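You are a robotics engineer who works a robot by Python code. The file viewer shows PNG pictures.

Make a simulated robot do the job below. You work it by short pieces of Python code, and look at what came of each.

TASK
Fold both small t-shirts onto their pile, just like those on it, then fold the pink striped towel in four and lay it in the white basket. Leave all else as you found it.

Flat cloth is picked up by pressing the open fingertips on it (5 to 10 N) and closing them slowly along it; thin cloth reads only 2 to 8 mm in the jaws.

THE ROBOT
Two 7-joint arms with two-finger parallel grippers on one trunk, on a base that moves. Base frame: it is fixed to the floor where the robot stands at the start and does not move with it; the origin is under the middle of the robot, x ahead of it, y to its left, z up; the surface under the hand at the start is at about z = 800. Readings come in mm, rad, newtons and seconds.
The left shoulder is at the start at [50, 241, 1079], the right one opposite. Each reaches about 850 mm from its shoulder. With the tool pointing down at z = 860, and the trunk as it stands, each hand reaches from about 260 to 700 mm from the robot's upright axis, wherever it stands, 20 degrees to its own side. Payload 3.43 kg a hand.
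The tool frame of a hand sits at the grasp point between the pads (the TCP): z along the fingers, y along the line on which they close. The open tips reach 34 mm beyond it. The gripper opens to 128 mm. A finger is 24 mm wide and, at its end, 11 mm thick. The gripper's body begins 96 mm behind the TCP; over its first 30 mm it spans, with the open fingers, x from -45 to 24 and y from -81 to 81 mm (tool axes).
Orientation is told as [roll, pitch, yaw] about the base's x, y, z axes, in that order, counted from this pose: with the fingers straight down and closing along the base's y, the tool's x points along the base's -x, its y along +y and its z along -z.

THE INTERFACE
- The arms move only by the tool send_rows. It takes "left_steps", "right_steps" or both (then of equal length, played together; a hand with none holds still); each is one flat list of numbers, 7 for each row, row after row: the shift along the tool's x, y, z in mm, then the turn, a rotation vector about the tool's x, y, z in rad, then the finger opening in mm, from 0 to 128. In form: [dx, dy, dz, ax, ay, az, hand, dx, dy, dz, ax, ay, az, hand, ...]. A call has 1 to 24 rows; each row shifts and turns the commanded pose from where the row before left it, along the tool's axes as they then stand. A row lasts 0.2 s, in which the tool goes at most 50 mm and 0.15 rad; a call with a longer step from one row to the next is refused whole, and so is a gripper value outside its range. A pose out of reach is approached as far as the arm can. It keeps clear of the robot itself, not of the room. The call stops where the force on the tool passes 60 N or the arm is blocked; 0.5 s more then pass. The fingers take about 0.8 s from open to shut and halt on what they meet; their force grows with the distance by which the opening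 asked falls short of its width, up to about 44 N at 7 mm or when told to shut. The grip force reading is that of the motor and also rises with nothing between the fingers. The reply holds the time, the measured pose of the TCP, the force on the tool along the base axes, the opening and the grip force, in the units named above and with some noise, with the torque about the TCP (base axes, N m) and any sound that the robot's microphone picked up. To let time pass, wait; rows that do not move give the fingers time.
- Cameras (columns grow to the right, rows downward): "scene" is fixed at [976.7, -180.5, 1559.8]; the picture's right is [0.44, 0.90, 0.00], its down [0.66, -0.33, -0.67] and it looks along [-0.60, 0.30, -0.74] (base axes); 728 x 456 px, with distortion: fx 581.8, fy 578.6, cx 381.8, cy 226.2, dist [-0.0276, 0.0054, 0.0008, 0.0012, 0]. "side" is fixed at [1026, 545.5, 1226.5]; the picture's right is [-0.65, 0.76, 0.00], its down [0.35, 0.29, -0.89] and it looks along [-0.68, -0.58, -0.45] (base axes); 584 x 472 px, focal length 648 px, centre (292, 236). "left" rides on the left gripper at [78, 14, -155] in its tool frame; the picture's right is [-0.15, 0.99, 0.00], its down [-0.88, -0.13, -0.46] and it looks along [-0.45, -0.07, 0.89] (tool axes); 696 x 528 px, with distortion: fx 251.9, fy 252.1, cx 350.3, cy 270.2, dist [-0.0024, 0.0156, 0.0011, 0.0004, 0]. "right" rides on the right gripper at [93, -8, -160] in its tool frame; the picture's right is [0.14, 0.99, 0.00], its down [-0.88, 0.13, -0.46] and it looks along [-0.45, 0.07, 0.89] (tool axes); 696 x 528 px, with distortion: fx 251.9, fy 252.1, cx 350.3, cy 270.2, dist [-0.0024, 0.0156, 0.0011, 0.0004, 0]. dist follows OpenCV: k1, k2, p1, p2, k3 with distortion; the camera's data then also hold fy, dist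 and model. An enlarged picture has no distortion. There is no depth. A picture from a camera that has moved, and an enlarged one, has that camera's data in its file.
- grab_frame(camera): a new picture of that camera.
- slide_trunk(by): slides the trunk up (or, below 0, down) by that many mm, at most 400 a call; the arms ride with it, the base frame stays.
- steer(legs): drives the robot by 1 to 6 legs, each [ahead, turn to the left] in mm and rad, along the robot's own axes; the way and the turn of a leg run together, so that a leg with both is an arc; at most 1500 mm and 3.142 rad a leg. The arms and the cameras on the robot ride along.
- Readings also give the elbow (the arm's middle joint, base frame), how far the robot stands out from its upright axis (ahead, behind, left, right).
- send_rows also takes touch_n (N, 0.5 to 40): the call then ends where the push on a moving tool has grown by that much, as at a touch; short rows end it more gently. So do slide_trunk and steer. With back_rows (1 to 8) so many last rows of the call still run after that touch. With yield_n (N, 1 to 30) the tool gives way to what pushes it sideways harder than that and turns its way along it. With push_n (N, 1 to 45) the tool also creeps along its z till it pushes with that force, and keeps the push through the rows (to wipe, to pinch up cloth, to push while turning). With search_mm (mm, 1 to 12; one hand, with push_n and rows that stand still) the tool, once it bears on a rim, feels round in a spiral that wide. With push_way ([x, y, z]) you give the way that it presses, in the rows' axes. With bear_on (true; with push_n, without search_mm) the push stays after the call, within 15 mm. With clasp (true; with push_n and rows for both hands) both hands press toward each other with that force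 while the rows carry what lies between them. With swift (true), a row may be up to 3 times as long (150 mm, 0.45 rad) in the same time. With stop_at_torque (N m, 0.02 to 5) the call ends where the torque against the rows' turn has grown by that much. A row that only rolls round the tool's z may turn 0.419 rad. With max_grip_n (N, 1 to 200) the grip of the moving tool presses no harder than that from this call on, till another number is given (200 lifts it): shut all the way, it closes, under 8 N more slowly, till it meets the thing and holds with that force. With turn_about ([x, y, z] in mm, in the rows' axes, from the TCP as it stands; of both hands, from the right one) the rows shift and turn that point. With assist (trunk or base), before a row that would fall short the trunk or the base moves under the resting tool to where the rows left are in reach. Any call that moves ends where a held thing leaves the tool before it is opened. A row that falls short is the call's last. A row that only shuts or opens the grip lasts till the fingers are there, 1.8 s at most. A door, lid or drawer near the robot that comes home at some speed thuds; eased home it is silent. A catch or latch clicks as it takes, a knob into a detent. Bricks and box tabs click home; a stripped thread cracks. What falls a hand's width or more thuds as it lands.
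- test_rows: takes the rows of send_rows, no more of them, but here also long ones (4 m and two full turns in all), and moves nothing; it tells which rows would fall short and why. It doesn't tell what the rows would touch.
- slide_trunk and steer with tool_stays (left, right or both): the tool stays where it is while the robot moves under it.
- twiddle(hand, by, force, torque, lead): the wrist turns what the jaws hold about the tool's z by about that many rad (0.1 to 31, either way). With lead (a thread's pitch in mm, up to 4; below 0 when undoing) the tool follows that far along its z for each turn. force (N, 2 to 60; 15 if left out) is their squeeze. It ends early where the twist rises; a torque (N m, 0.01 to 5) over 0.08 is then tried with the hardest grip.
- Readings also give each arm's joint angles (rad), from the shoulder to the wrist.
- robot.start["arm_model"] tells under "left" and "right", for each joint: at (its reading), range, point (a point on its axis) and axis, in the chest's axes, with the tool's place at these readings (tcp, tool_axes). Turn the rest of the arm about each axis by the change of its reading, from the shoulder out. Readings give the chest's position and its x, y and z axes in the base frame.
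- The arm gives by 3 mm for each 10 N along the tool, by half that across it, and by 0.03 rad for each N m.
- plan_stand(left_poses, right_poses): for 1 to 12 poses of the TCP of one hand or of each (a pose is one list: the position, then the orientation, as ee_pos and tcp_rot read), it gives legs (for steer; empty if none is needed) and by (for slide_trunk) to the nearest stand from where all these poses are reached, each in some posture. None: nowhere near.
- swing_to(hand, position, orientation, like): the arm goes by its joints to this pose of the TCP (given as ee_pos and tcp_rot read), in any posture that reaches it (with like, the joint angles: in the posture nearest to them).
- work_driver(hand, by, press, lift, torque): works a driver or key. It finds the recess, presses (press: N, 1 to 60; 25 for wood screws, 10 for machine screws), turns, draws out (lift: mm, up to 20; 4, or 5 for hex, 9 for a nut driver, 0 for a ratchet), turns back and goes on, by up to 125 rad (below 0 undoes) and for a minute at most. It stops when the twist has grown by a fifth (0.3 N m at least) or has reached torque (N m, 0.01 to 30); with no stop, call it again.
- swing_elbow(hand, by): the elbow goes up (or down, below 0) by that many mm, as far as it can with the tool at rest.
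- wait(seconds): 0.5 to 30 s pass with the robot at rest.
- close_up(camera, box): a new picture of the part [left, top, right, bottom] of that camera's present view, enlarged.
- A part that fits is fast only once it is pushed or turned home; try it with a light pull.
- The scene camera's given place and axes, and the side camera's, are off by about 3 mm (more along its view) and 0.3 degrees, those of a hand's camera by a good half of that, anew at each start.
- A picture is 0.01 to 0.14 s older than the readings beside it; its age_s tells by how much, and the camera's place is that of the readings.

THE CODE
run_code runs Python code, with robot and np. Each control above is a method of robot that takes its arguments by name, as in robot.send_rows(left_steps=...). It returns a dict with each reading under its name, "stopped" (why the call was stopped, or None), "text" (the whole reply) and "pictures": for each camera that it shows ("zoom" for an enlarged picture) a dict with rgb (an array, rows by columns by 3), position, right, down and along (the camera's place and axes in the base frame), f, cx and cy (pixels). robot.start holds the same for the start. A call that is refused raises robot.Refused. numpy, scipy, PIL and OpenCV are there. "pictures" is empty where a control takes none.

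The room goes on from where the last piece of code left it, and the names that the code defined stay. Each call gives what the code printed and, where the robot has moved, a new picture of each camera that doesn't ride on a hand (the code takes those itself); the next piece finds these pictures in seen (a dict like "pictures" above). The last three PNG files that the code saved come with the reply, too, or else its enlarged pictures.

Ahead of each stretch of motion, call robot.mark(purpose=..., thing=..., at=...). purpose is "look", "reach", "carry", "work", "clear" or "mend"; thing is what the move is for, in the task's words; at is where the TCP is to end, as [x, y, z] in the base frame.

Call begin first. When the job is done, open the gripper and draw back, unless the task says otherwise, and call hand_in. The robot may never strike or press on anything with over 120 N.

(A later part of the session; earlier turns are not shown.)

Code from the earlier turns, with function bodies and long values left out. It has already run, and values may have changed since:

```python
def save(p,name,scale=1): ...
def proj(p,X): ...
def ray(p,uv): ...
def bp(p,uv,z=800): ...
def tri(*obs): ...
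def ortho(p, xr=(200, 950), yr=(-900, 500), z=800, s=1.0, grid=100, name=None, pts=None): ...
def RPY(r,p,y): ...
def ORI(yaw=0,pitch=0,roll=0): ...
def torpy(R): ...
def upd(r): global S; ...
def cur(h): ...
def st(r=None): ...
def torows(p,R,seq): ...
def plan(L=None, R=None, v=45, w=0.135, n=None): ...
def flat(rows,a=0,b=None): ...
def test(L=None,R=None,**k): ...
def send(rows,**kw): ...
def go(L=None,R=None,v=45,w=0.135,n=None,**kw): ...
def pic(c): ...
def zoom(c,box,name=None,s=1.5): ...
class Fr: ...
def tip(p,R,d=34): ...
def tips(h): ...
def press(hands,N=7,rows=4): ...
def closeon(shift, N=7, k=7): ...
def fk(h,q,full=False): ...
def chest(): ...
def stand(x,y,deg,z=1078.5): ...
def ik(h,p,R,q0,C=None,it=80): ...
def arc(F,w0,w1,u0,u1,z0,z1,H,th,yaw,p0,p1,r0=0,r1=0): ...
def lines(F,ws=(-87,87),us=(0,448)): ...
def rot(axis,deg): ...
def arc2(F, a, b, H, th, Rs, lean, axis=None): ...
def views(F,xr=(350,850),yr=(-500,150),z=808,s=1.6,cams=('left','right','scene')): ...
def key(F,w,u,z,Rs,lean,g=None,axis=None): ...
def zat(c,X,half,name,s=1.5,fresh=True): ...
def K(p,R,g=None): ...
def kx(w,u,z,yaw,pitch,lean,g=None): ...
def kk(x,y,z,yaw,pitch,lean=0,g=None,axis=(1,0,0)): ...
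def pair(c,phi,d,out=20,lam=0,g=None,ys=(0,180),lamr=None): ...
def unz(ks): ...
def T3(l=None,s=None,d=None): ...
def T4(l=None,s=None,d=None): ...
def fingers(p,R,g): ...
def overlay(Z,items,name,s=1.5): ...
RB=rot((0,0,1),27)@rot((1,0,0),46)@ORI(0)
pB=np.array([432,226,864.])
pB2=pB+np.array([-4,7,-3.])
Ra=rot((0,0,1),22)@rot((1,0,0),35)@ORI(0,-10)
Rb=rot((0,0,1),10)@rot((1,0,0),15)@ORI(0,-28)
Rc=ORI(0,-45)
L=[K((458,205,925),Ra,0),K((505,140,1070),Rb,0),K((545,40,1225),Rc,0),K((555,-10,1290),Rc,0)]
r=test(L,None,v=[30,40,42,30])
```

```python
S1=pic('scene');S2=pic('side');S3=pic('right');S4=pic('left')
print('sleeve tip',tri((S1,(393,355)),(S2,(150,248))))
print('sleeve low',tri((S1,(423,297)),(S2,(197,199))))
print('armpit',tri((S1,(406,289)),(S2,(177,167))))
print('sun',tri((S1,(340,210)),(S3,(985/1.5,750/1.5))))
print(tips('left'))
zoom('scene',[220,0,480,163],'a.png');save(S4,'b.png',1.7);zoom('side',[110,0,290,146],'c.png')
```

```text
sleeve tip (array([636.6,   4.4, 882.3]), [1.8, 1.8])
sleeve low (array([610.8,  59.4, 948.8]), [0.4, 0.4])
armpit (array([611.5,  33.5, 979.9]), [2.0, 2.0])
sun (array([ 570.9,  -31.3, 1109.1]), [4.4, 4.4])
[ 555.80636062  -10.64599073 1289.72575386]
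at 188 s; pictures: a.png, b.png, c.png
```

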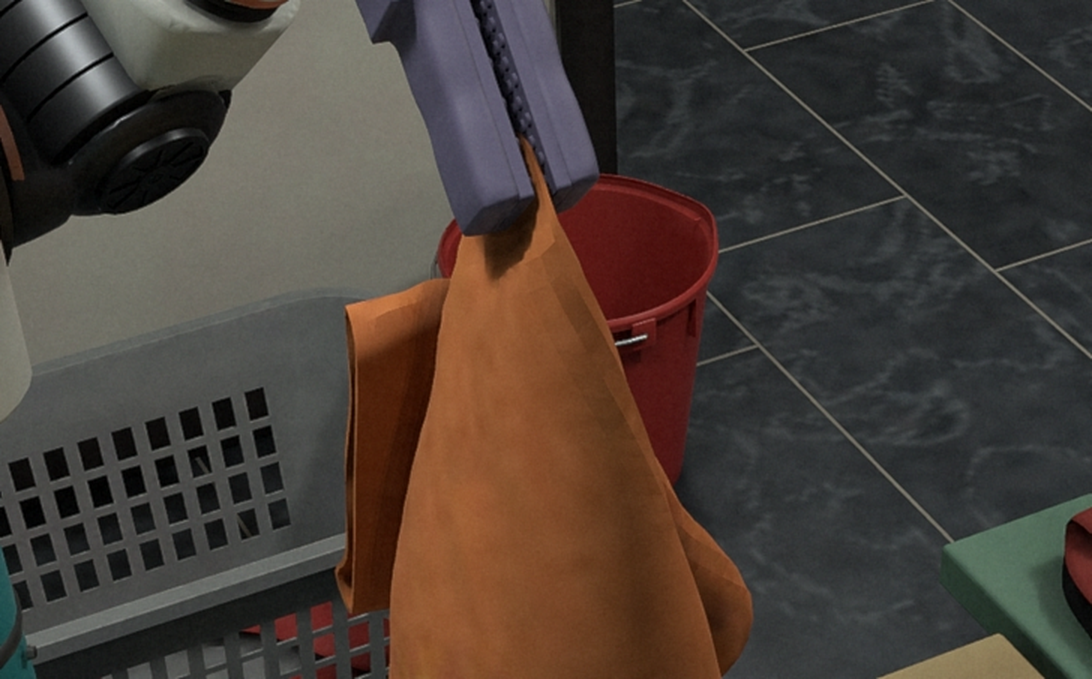

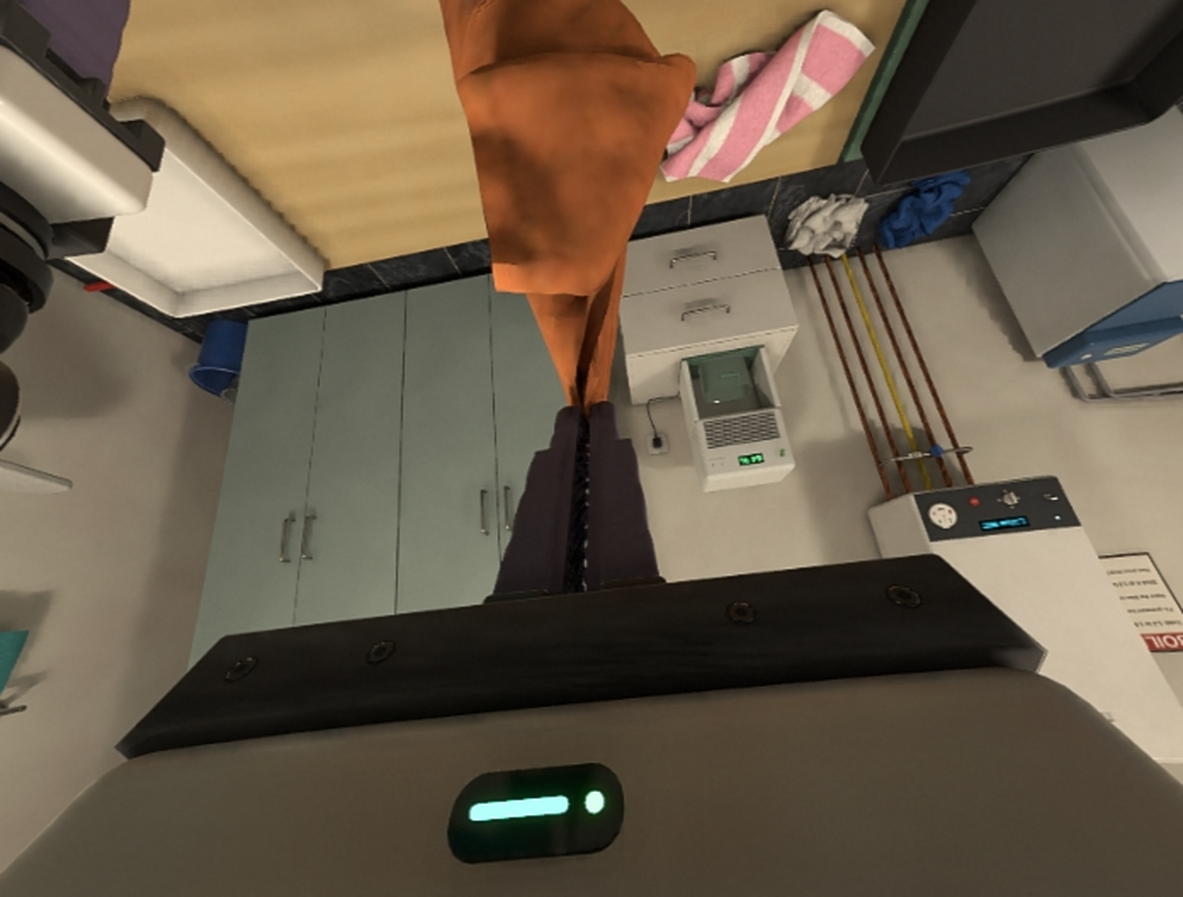

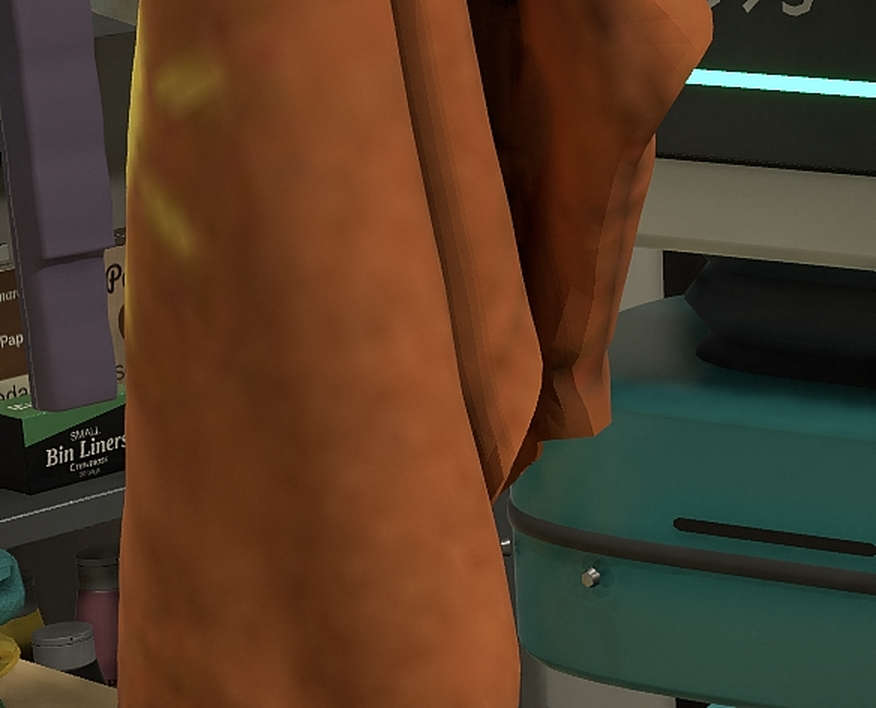

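```python
Za=zoom('right',[450,270,696,528],'a.png');Zb=zoom('left',[200,0,480,250],'b.png');Zc=zoom('scene',[200,30,500,365],'c.png',2)
print(S4['position'],S3['position'])
```

```text
[3.6860e+02 9.0000e-01 1.3671e+03] [ 386.  -269.1 1195.5]
at 188 s; pictures: a.png, b.png, c.png
```

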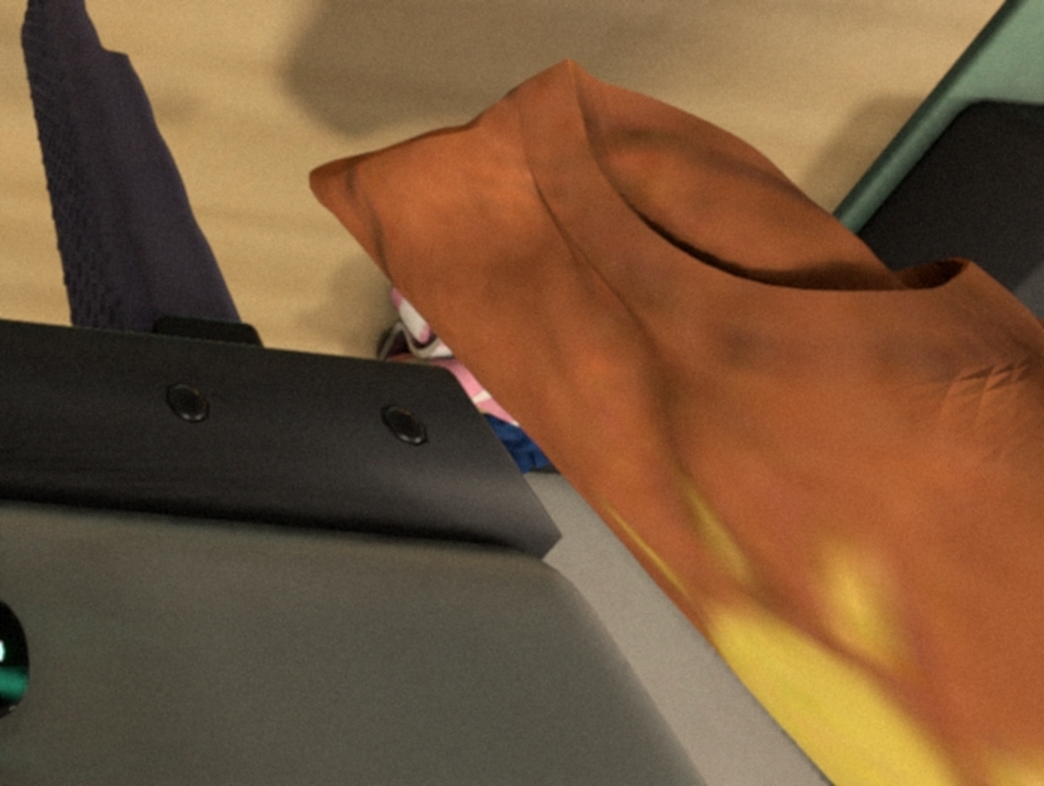

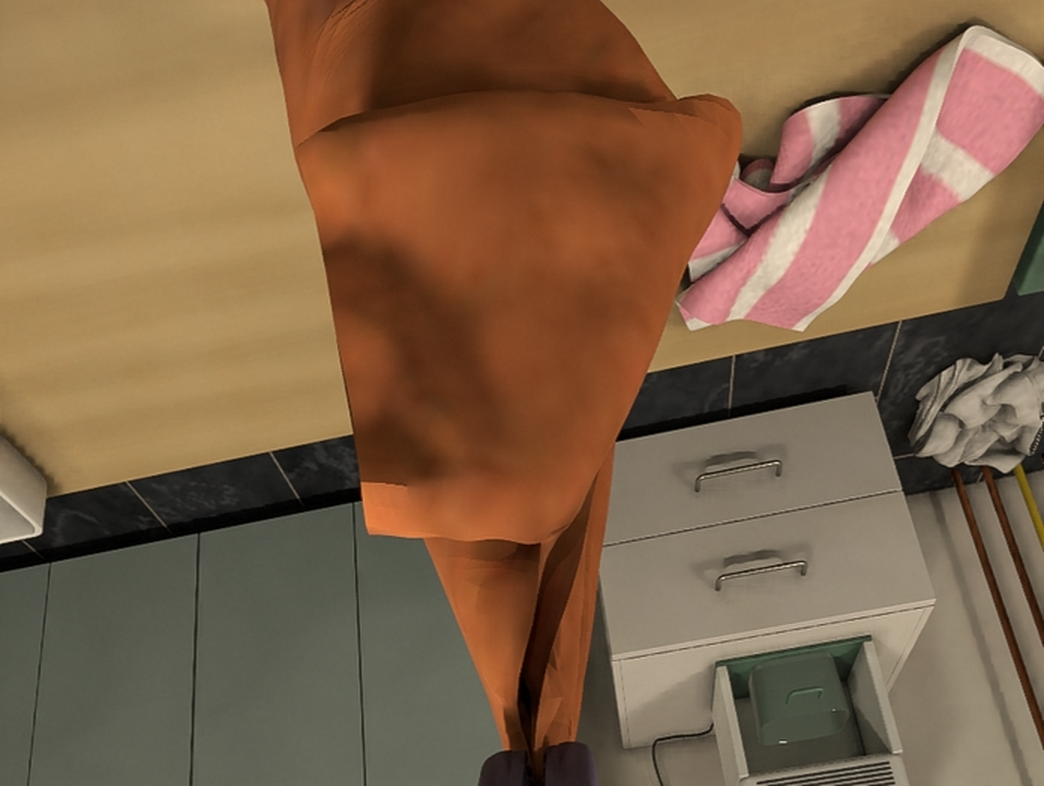

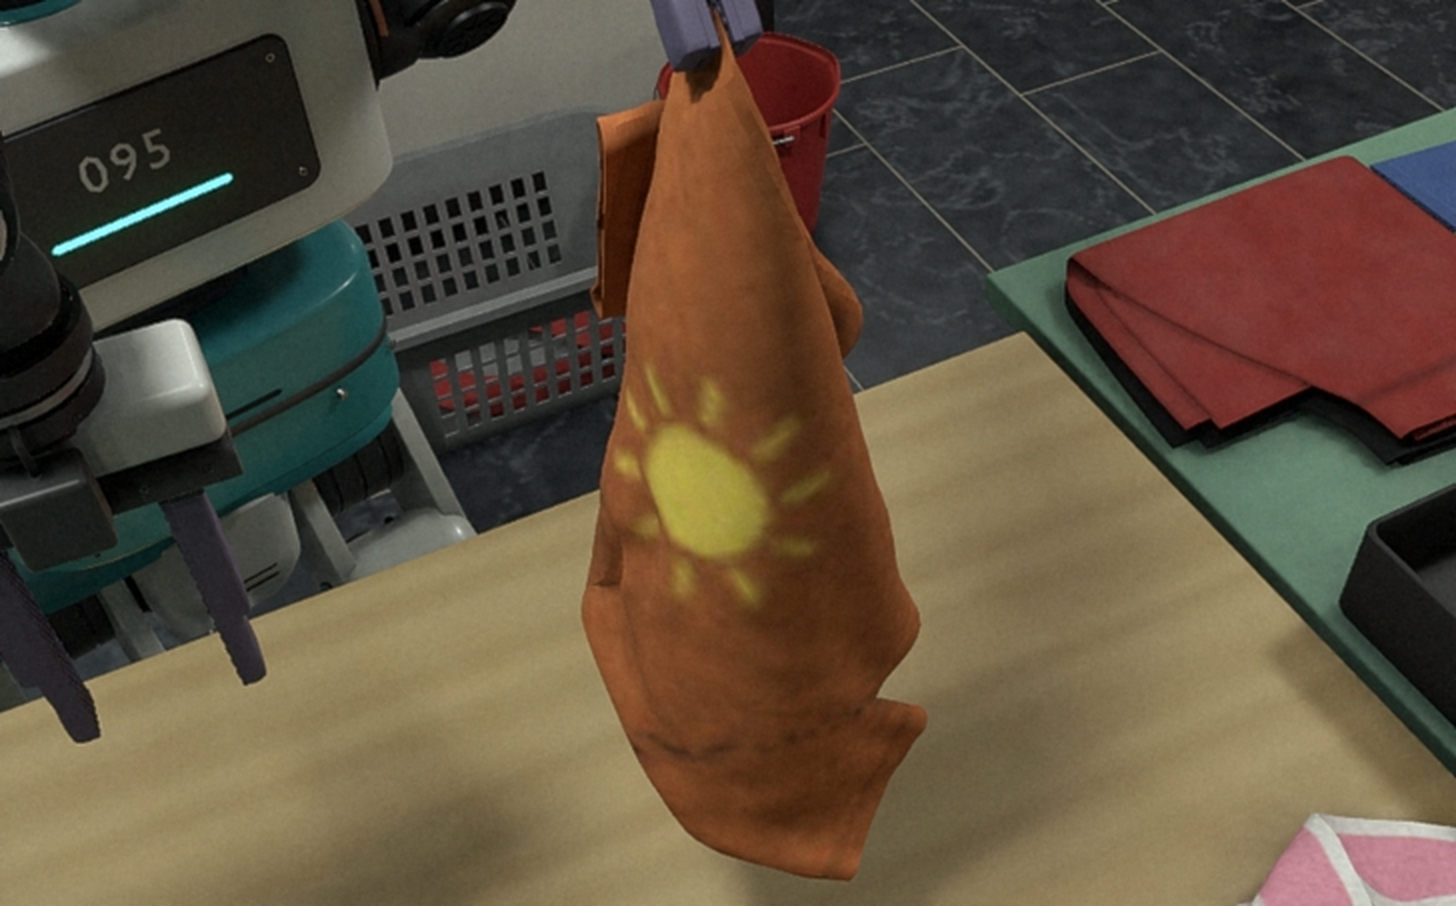

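```python
def T5(r=None,l=None,s=None,d=None):
    o=[]
    if r:o.append((Za,np.array(r)/1.5))
    if l:o.append((Zb,np.array(l)/1.5))
    if s:o.append((Zc,np.array(s)/2))
    if d:o.append((S2,np.array(d)))
    return tri(*o)
for s in [(585,600),(612,690),(640,750)]:
    print('collar lo',s,T5(r=(570,62),s=s))
for s in [(600,585),(605,470),(585,600)]:
    print('collar hi',s,T5(r=(968,262),s=s))
print('sleeve tip',T5(r=(310,180),s=(852,878),d=(150,248)))
print('ray',T5(r=(850,590),s=(625,462)),T5(r=(715,520),s=(650,530)),T5(r=(850,590),s=(650,530)))
print('flap top',T5(l=(368,533),s=(598,118)))
print('flap bot',T5(l=(298,148),s=(598,310)),T5(l=(315,215),s=(592,292)))
print('bulge',T5(l=(742,120),s=(862,320),d=(256,7)))
print('side edge',T5(l=(298,148),d=(235,86)))
print('bulge2',T5(s=(918,625),d=(214,148)))
```

```text
collar lo (585, 600) (array([488.3, -59.6, 982.3]), [7.4, 7.4])
collar lo (612, 690) (array([507.5, -48.5, 951.7]), [24.2, 24.2])
collar lo (640, 750) (array([522.2, -37.1, 928.9]), [34.7, 34.7])
collar hi (600, 585) (array([ 503.2,  -44.8, 1046.2]), [36.5, 36.5])
collar hi (605, 470) (array([ 484.4,  -39.4, 1065.5]), [11.0, 11.0])
collar hi (585, 600) (array([ 504.1,  -51.5, 1046.4]), [40.6, 40.6])
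sleeve tip (array([632.6,  -8. , 868.8]), [21.3, 19.6, 5.9])
ray (array([ 540.1,  -51.7, 1107.7]), [2.4, 2.4]) (array([ 557.3,  -49.5, 1083.6]), [1.6, 1.6]) (array([ 556.2,  -44.2, 1094.7]), [9.0, 9.0])
flap top (array([ 505.6,  -36.3, 1247.3]), [2.1, 2.1])
flap bot (array([ 490.7,  -42.8, 1150.3]), [3.5, 3.5]) (array([ 496. ,  -43.5, 1163.9]), [1.3, 1.3])
bulge (array([ 518.2,   65.1, 1129.2]), [4.4, 4.5, 4.4])
side edge (array([ 509.3,  -33.3, 1054.5]), [42.2, 42.2])
bulge2 (array([589.5,  64.7, 999.5]), [1.9, 1.9])
at 188 s; pictures: none, as the robot has not moved
```

```python
for n,X in [('collar lo',(480,-62,995)),('collar hi',(478,-38,1080)),('flap bot',(492,-43,1150)),('bulge',(518,65,1129)),('bulge2',(589,65,1000))]:
    print(n,proj(S2,np.array(X,float)).round(0),proj(S1,np.array(X,float)).round(0),proj(S4,np.array(X,float)).round(0))
print(T5(r=(570,62),d=(233,88)),T5(r=(570,62),d=(213,103)),T5(r=(968,262),d=(233,88)))
print(T5(r=(570,62),s=(585,600),d=(213,103)))
Zd=zoom('side',[150,0,290,113],'c.png');Ze=zoom('side',[130,100,290,229],'b.png')
Zf=zoom('scene',[280,55,360,155],'a.png')
```

```text
collar lo [207. 109.] [294. 237.] [241. -95.]
collar hi [218.  43.] [304. 182.] [271. -38.]
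flap bot [203. -19.] [298. 145.] [275.  51.]
bulge [257.  12.] [396. 146.] [412.  45.]
bulge2 [213. 149.] [421. 259.] [385.  42.]
(array([ 460.5,  -61.6, 1011.6]), [20.6, 20.6]) (array([475. , -63.6, 999.9]), [5.4, 5.4]) (array([ 503.5,   17.3, 1042.3]), [5.4, 5.4])
(array([483.9, -60.7, 992.4]), [1.8, 15.6, 14.6])
at 188 s; pictures: c.png, b.png, a.png
```

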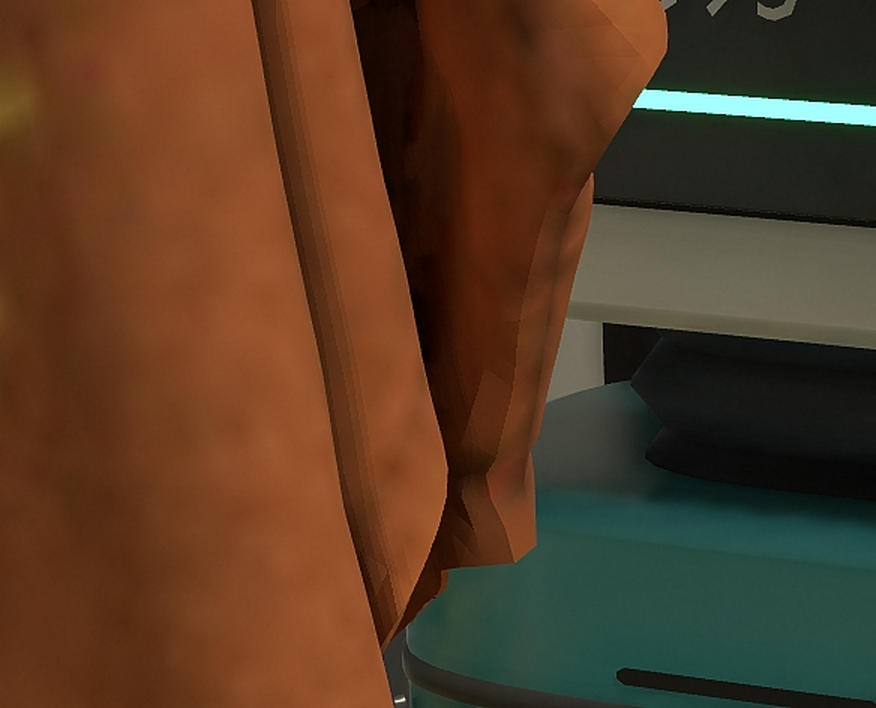

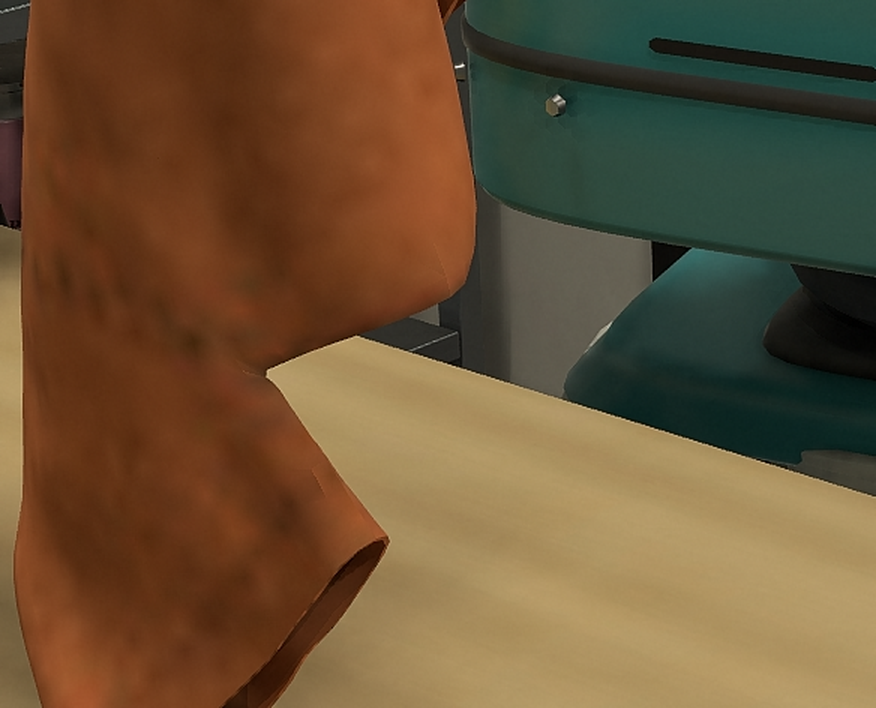

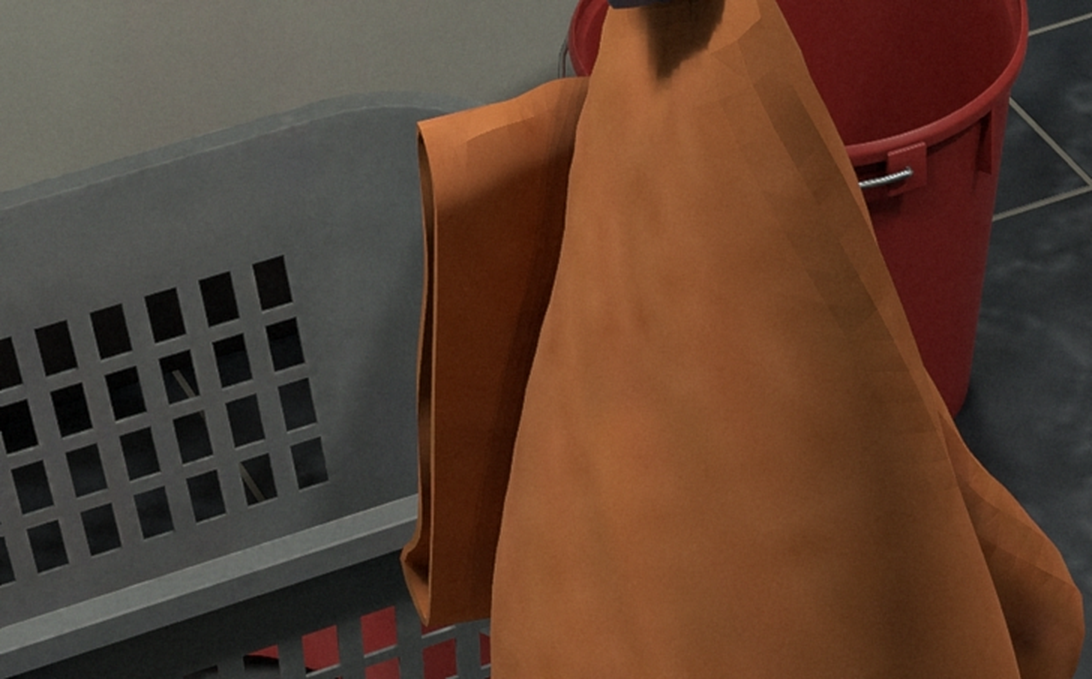

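```python
print('shoulder',T5(r=(350,165),s=(640,748)),T5(r=(310,180),s=(700,850)),T5(r=(470,125),s=(600,660)),T5(r=(510,92),s=(587,615)))
def AZ(az,el=0,roll=0):
    # fingers toward azimuth az, elevation el; tool x up (roll 0)
    a,e=np.radians([az,el]);z=np.array([np.cos(a)*np.cos(e),np.sin(a)*np.cos(e),np.sin(e)])
    x=np.array([-np.cos(a)*np.sin(e),-np.sin(a)*np.sin(e),np.cos(e)]);y=np.cross(z,x)
    return np.stack([x,y,z],1)@rot((0,0,1),roll)
RL=rot((0,0,1),55)@rot((1,0,0),-35)@ORI(0,-30);print(RL.round(2))
L=[K((505,-15,1315),RL,0)];Rr=[K((480,-185,985),AZ(70,-8),50)]
r=test(L,Rr)
r=test(L+[(None,None,None)],Rr+[K((535,-30,985),AZ(70,0),50)])
```

```text
shoulder (array([563. , -70.4, 944.1]), [3.6, 3.6]) (array([602.3, -57.6, 904.5]), [1.6, 1.6]) (array([521.2, -66.7, 972.3]), [4.3, 4.3]) (array([501.2, -65.8, 981.3]), [2.4, 2.4])
[[-0.26 -0.67  0.69]
 [-0.87  0.47  0.12]
 [-0.41 -0.57 -0.71]]
17 rows; right hand would fall short: row 17 (row 17: joint 4 at its end (1 is at the shoulder); short by 2.0 mm and 0.07 rad; the last pose is in reach with the trunk moved by 50.0 mm; with assist the robot looks for a place from which the rows are in reach)
21 rows; right hand would fall short: row 17 (row 17: joint 4 at its end (1 is at the shoulder); short by 2.0 mm and 0.07 rad; another posture of the arm reaches the last pose; with assist the robot looks for a place from which the rows are in reach)
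at 188 s; pictures: scene, side
```

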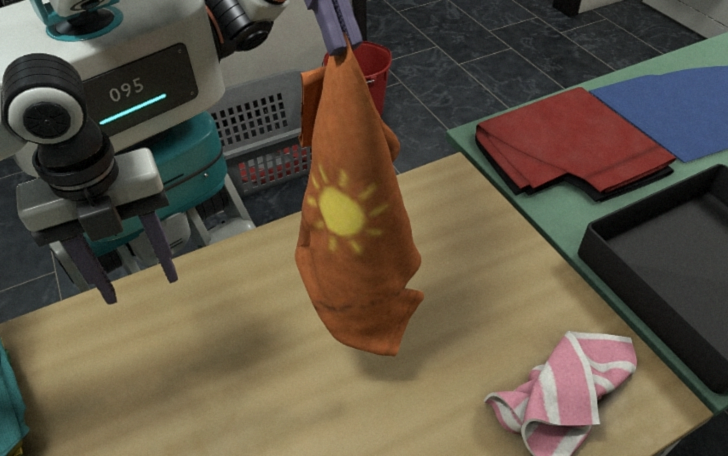

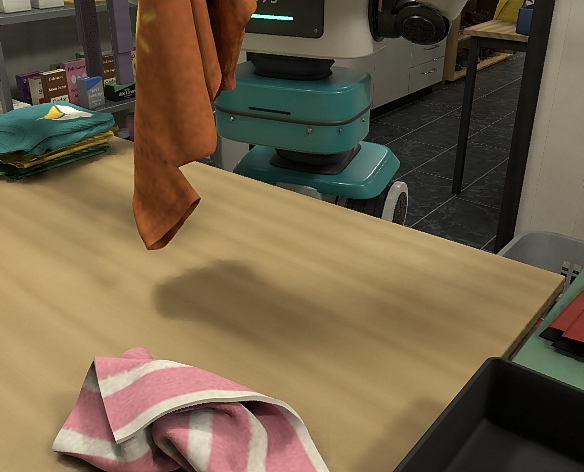

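```python
RL=rot((0,0,1),68)@rot((1,0,0),-38)@ORI(0,-28)
L=[K((555,-20,1315),RL,0)];Rr=[K((545,-172,990),AZ(65,-8),50)]
r=test(L+[(None,None,None)],Rr+[K((615,-25,985),AZ(65,0),50)])
if 'every row' in r['text']:
    robot.mark(purpose='reach',thing='orange t-shirt',at=list(map(float,Rr[-1][0])))
    go(L,Rr);st()
    save(pic('right'),'a.png',1.7);zat('side',(570,-30,1000),150,'b.png');zat('scene',(570,-30,1050),180,'c.png')
```

```text
22 rows; every row is in reach
t 193.0 stop None base [65.3, -241.3, 0.27] chest [66.9, -242.4, 1079.4]
  left [ 531.7  -27.8 1338.5] rpy [-41.6 -21.6  85.7] F [-1.4  1.7 -3.1] w 3.3 gf 30.7 elb [182.0, 94.0, 1346.0] q [ 2.64  0.23 -1.74  1.13 -1.31  1.62 -1.2 ]
  right [ 530.3 -202.6  994.6] rpy [  -0.9   81.9 -115.5] F [ 0.3 -1.7 -0.7] w 50.2 gf 0.1 elb [359.0, -706.0, 1012.0] q [ 0.94  1.2  -1.1   2.38 -2.66  0.32  0.87]
at 194 s; pictures: scene, side, a.png, b.png, c.png
```

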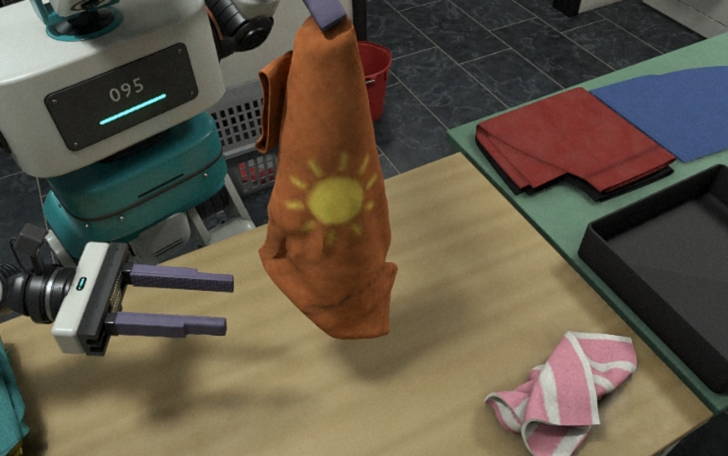

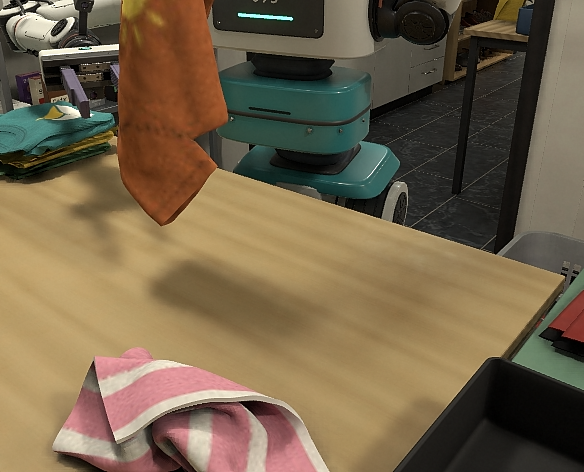

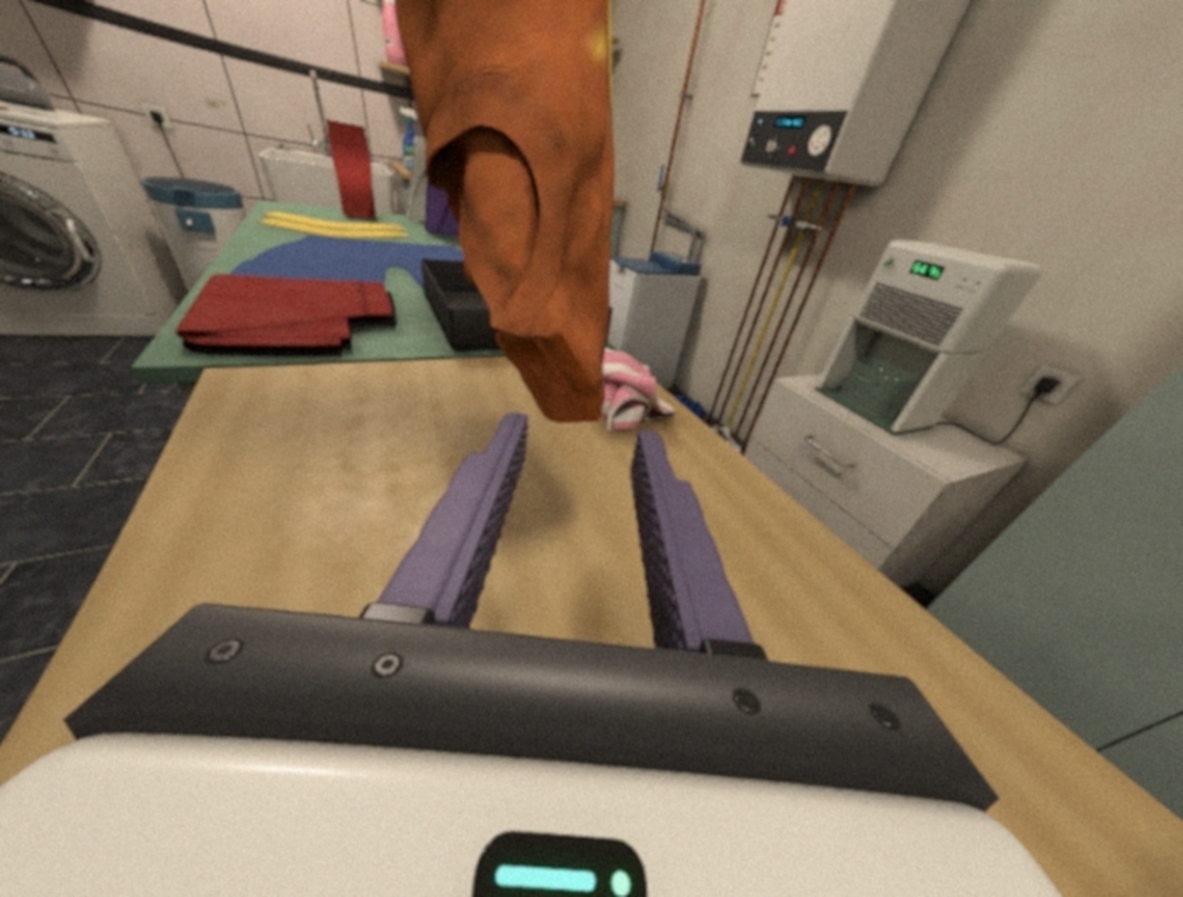

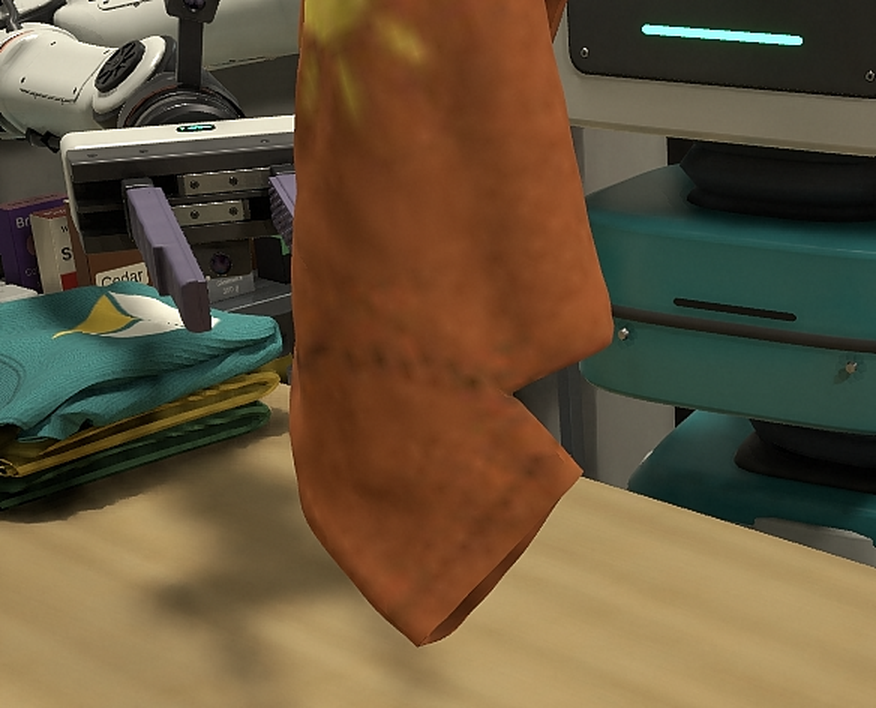

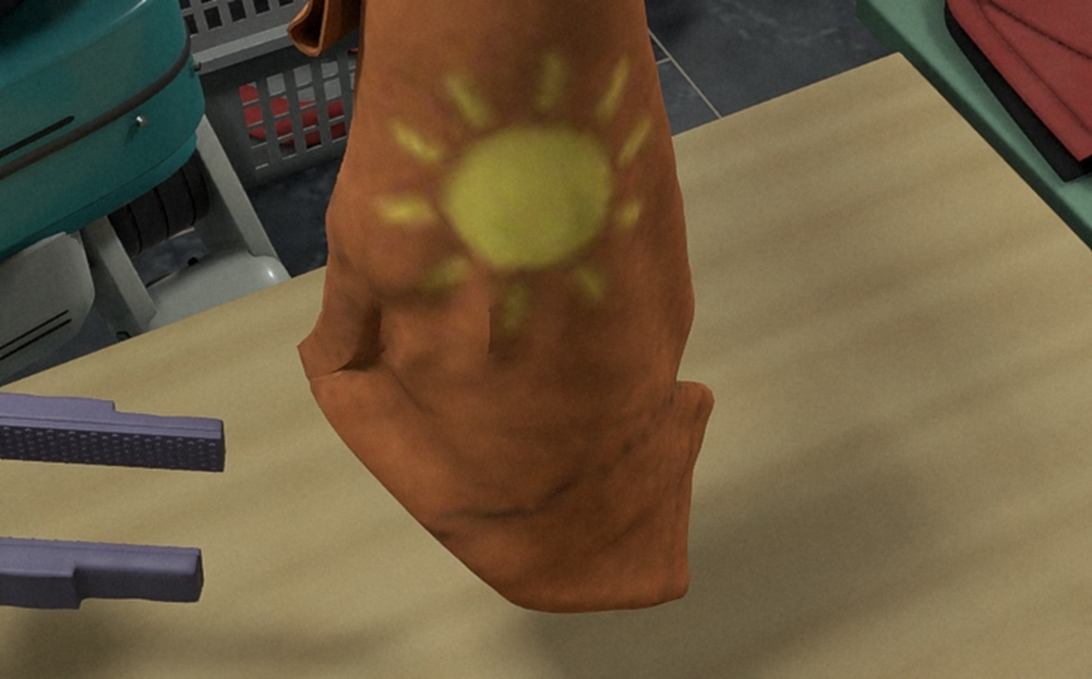

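```python
Za=zoom('right',[215,40,425,260],'a.png');Zc=zoom('scene',[230,215,430,345],'c.png');Zd=zoom('side',[90,90,260,230],'b.png');print(Za['rgb'].shape)
```

```text
(524, 696, 3)
at 194 s; pictures: a.png, c.png, b.png
```

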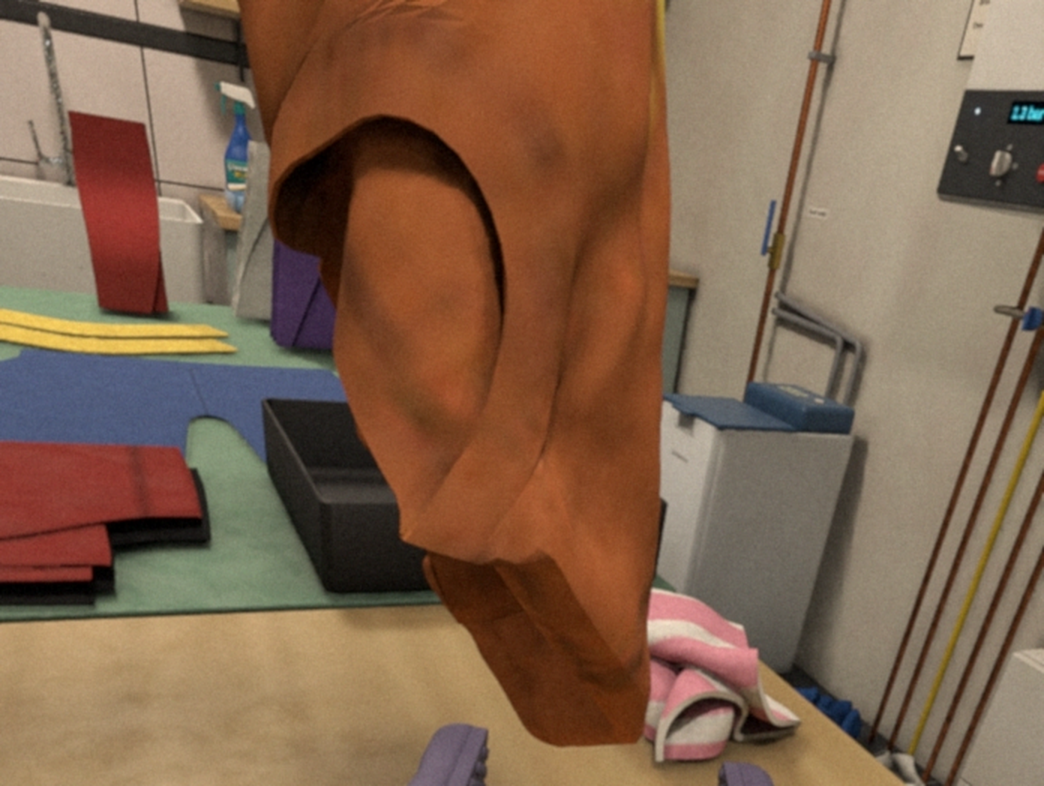

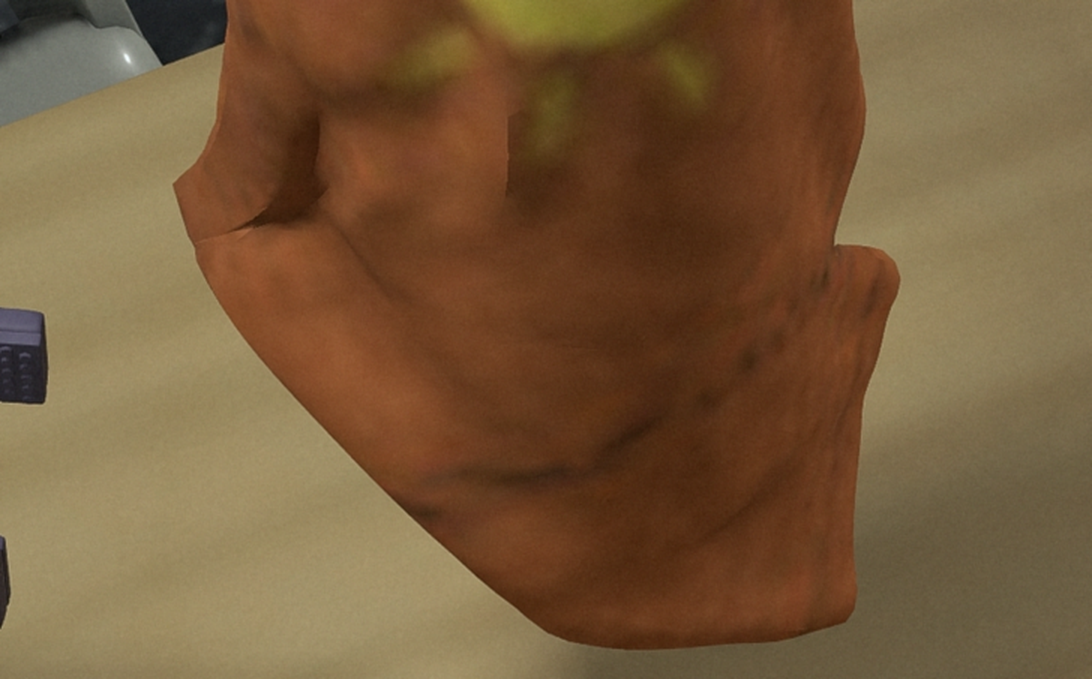

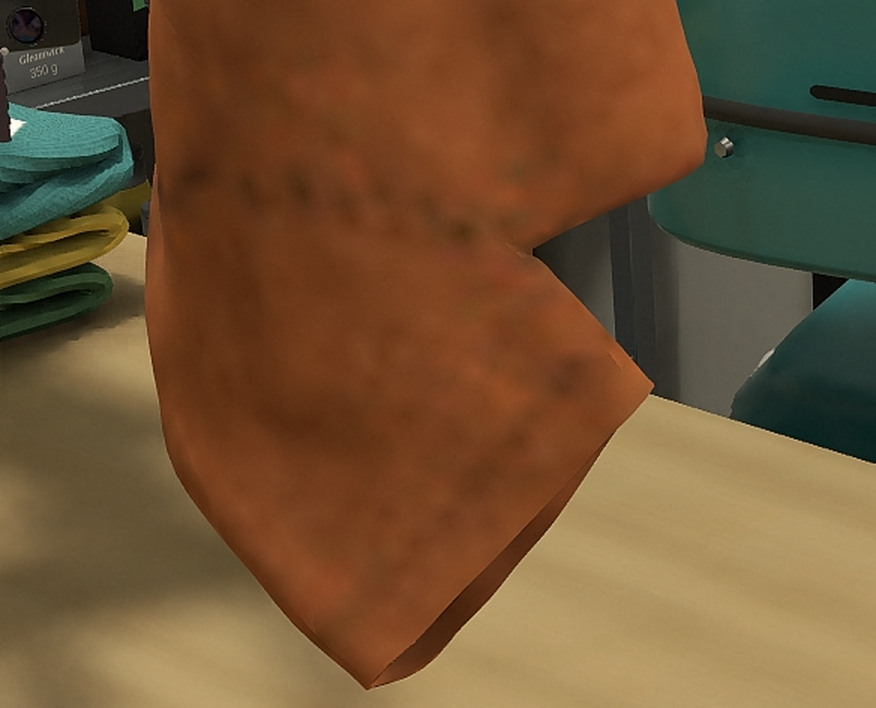

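```python
def T6(r=None,s=None,d=None):
    o=[]
    if r:o.append((Za,np.array(r)/1.5))
    if s:o.append((Zc,np.array(s)/1.5))
    if d:o.append((Zd,np.array(d)/1.5))
    return tri(*o)
def edge(Z1,uv,Z2,poly,s1=1.5,s2=1.5):
    # point of ray uv (Z1) that projects on the polyline in Z2
    best=None;poly=np.array(poly,float)
    for a,b in zip(poly[:-1],poly[1:]):
        for t in np.linspace(0,1,21):
            X,e=tri((Z1,np.array(uv)/s1),(Z2,(a+(b-a)*t)/s2))
            if best is None or e[0]<best[1]:best=(X,e[0],(a+(b-a)*t).round())
    return best
sil=[(173,185),(197,250),(250,340),(330,435),(420,520),(550,632),(630,650),(850,620)]
print(T6((402,535),(173,185)),T6((497,557),(195,243)))
for uv in [(402,535),(497,560),(540,555),(575,600),(615,660),(640,690),(640,742)]:
    print(uv,edge(Za,uv,Zc,sil))
print(T6(None,(850,620),(370,688)),T6(None,(550,632),(170,460)))
```

```text
(array([ 510.6, -115. , 1027.3]), [0.2, 0.2]) (array([ 530.8, -117.2, 1025. ]), [3.2, 3.2])
(402, 535) (array([ 510.6, -115. , 1027.3]), 0.2, array([173., 185.]))
(497, 560) (array([ 534.4, -114.4, 1020.6]), 0.2, array([213., 277.]))
(540, 555) (array([ 545.8, -113.7, 1021.6]), 0.1, array([231., 308.]))
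(575, 600) (array([ 559.3, -107.7, 1006.5]), 0.2, array([286., 383.]))
(615, 660) (array([580.9, -93.1, 980.3]), 0.2, array([393., 494.]))
(640, 690) (array([599.8, -78.1, 960.2]), 0.1, array([492., 582.]))
(640, 742) (array([605.8, -68.6, 935.3]), 2.6, array([550., 632.]))
(array([618.3,   6.7, 904.5]), [2.7, 2.7]) (array([610.2, -68.9, 938.2]), [4.5, 4.5])
at 194 s; pictures: none, as the robot has not moved
```

```python
RS=AZ(45,0);pS=np.array([587,-82,993.])
Rr=[K(pS-RS[:,2]*70+[0,0,-3],AZ(50,-2),56),K(pS,RS,56)]
r=test(None,Rr,v=[40,25])
if 'every row' in r['text']:
    robot.mark(purpose='reach',thing='orange t-shirt',at=list(map(float,Rr[-1][0])))
    go(None,Rr,v=[40,25]);st()
    zat('right',pS,110,'a.png');zat('scene',pS,80,'c.png')
```

```text
6 rows; right hand would fall short: row 4, 5, 6 (row 4: the arm would meet the robot's body; short by 10.0 mm and 0.017 rad; another posture of the arm reaches the last pose; with assist the robot looks for a place from which the rows are in reach)
at 194 s; pictures: scene, side
```

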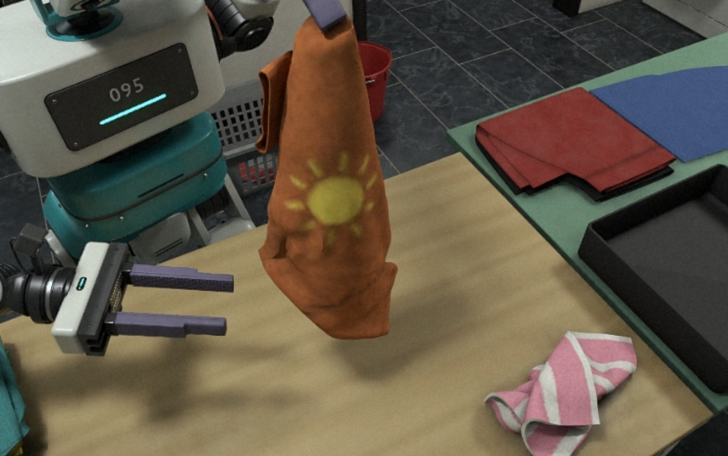

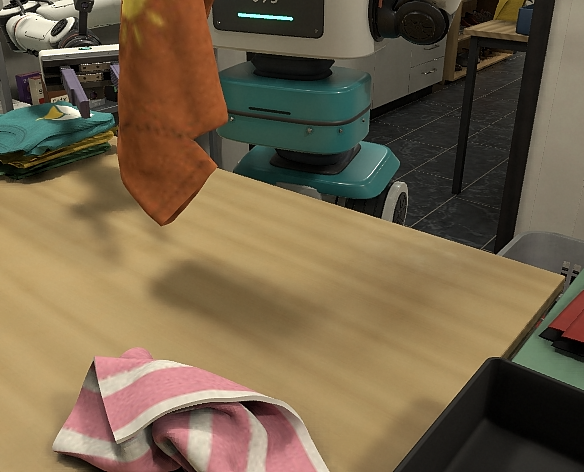

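```python
RS=AZ(60,0);pS=np.array([586,-76,993.])
Rr=[K(pS-RS[:,2]*65+[0,0,-3],AZ(62,-3),56),K(pS,RS,56)]
r=test(None,Rr,v=[40,25])
if 'every row' in r['text']:
    robot.mark(purpose='reach',thing='orange t-shirt',at=list(map(float,Rr[-1][0])))
    go(None,Rr,v=[40,25]);st()
    zat('right',pS,110,'a.png');zat('scene',pS,80,'c.png')
```

```text
5 rows; every row is in reach
STOPPED stopped in row 5 (right hand): the arm was blocked (forearm on something outside); the commanded pose is now the measured one
t 195.8 stop stopped in row 5 (right hand): the arm was blocked (forearm on something outside); the commanded pose is now the measured one base [65.3, -241.3, 0.27] chest [61.5, -236.3, 1080.9]
  left [ 525.2  -19.5 1338.5] rpy [-42.  -21.1  85.8] F [-3.8  0.1 -2.3] w 3.3 gf 30.7 elb [182.0, 95.0, 1347.0] q [ 2.64  0.24 -1.74  1.14 -1.31  1.61 -1.19]
  right [ 565.5 -119.4 1001. ] rpy [ 73.5  87.4 -47.3] F [ 3.2 -4.2  2.4] w 56.4 gf 0.1 elb [384.0, -601.0, 894.0] q [ 0.66  0.7  -0.83  2.2  -2.87  0.54  0.66]
at 197 s; pictures: scene, side, a.png, c.png
```

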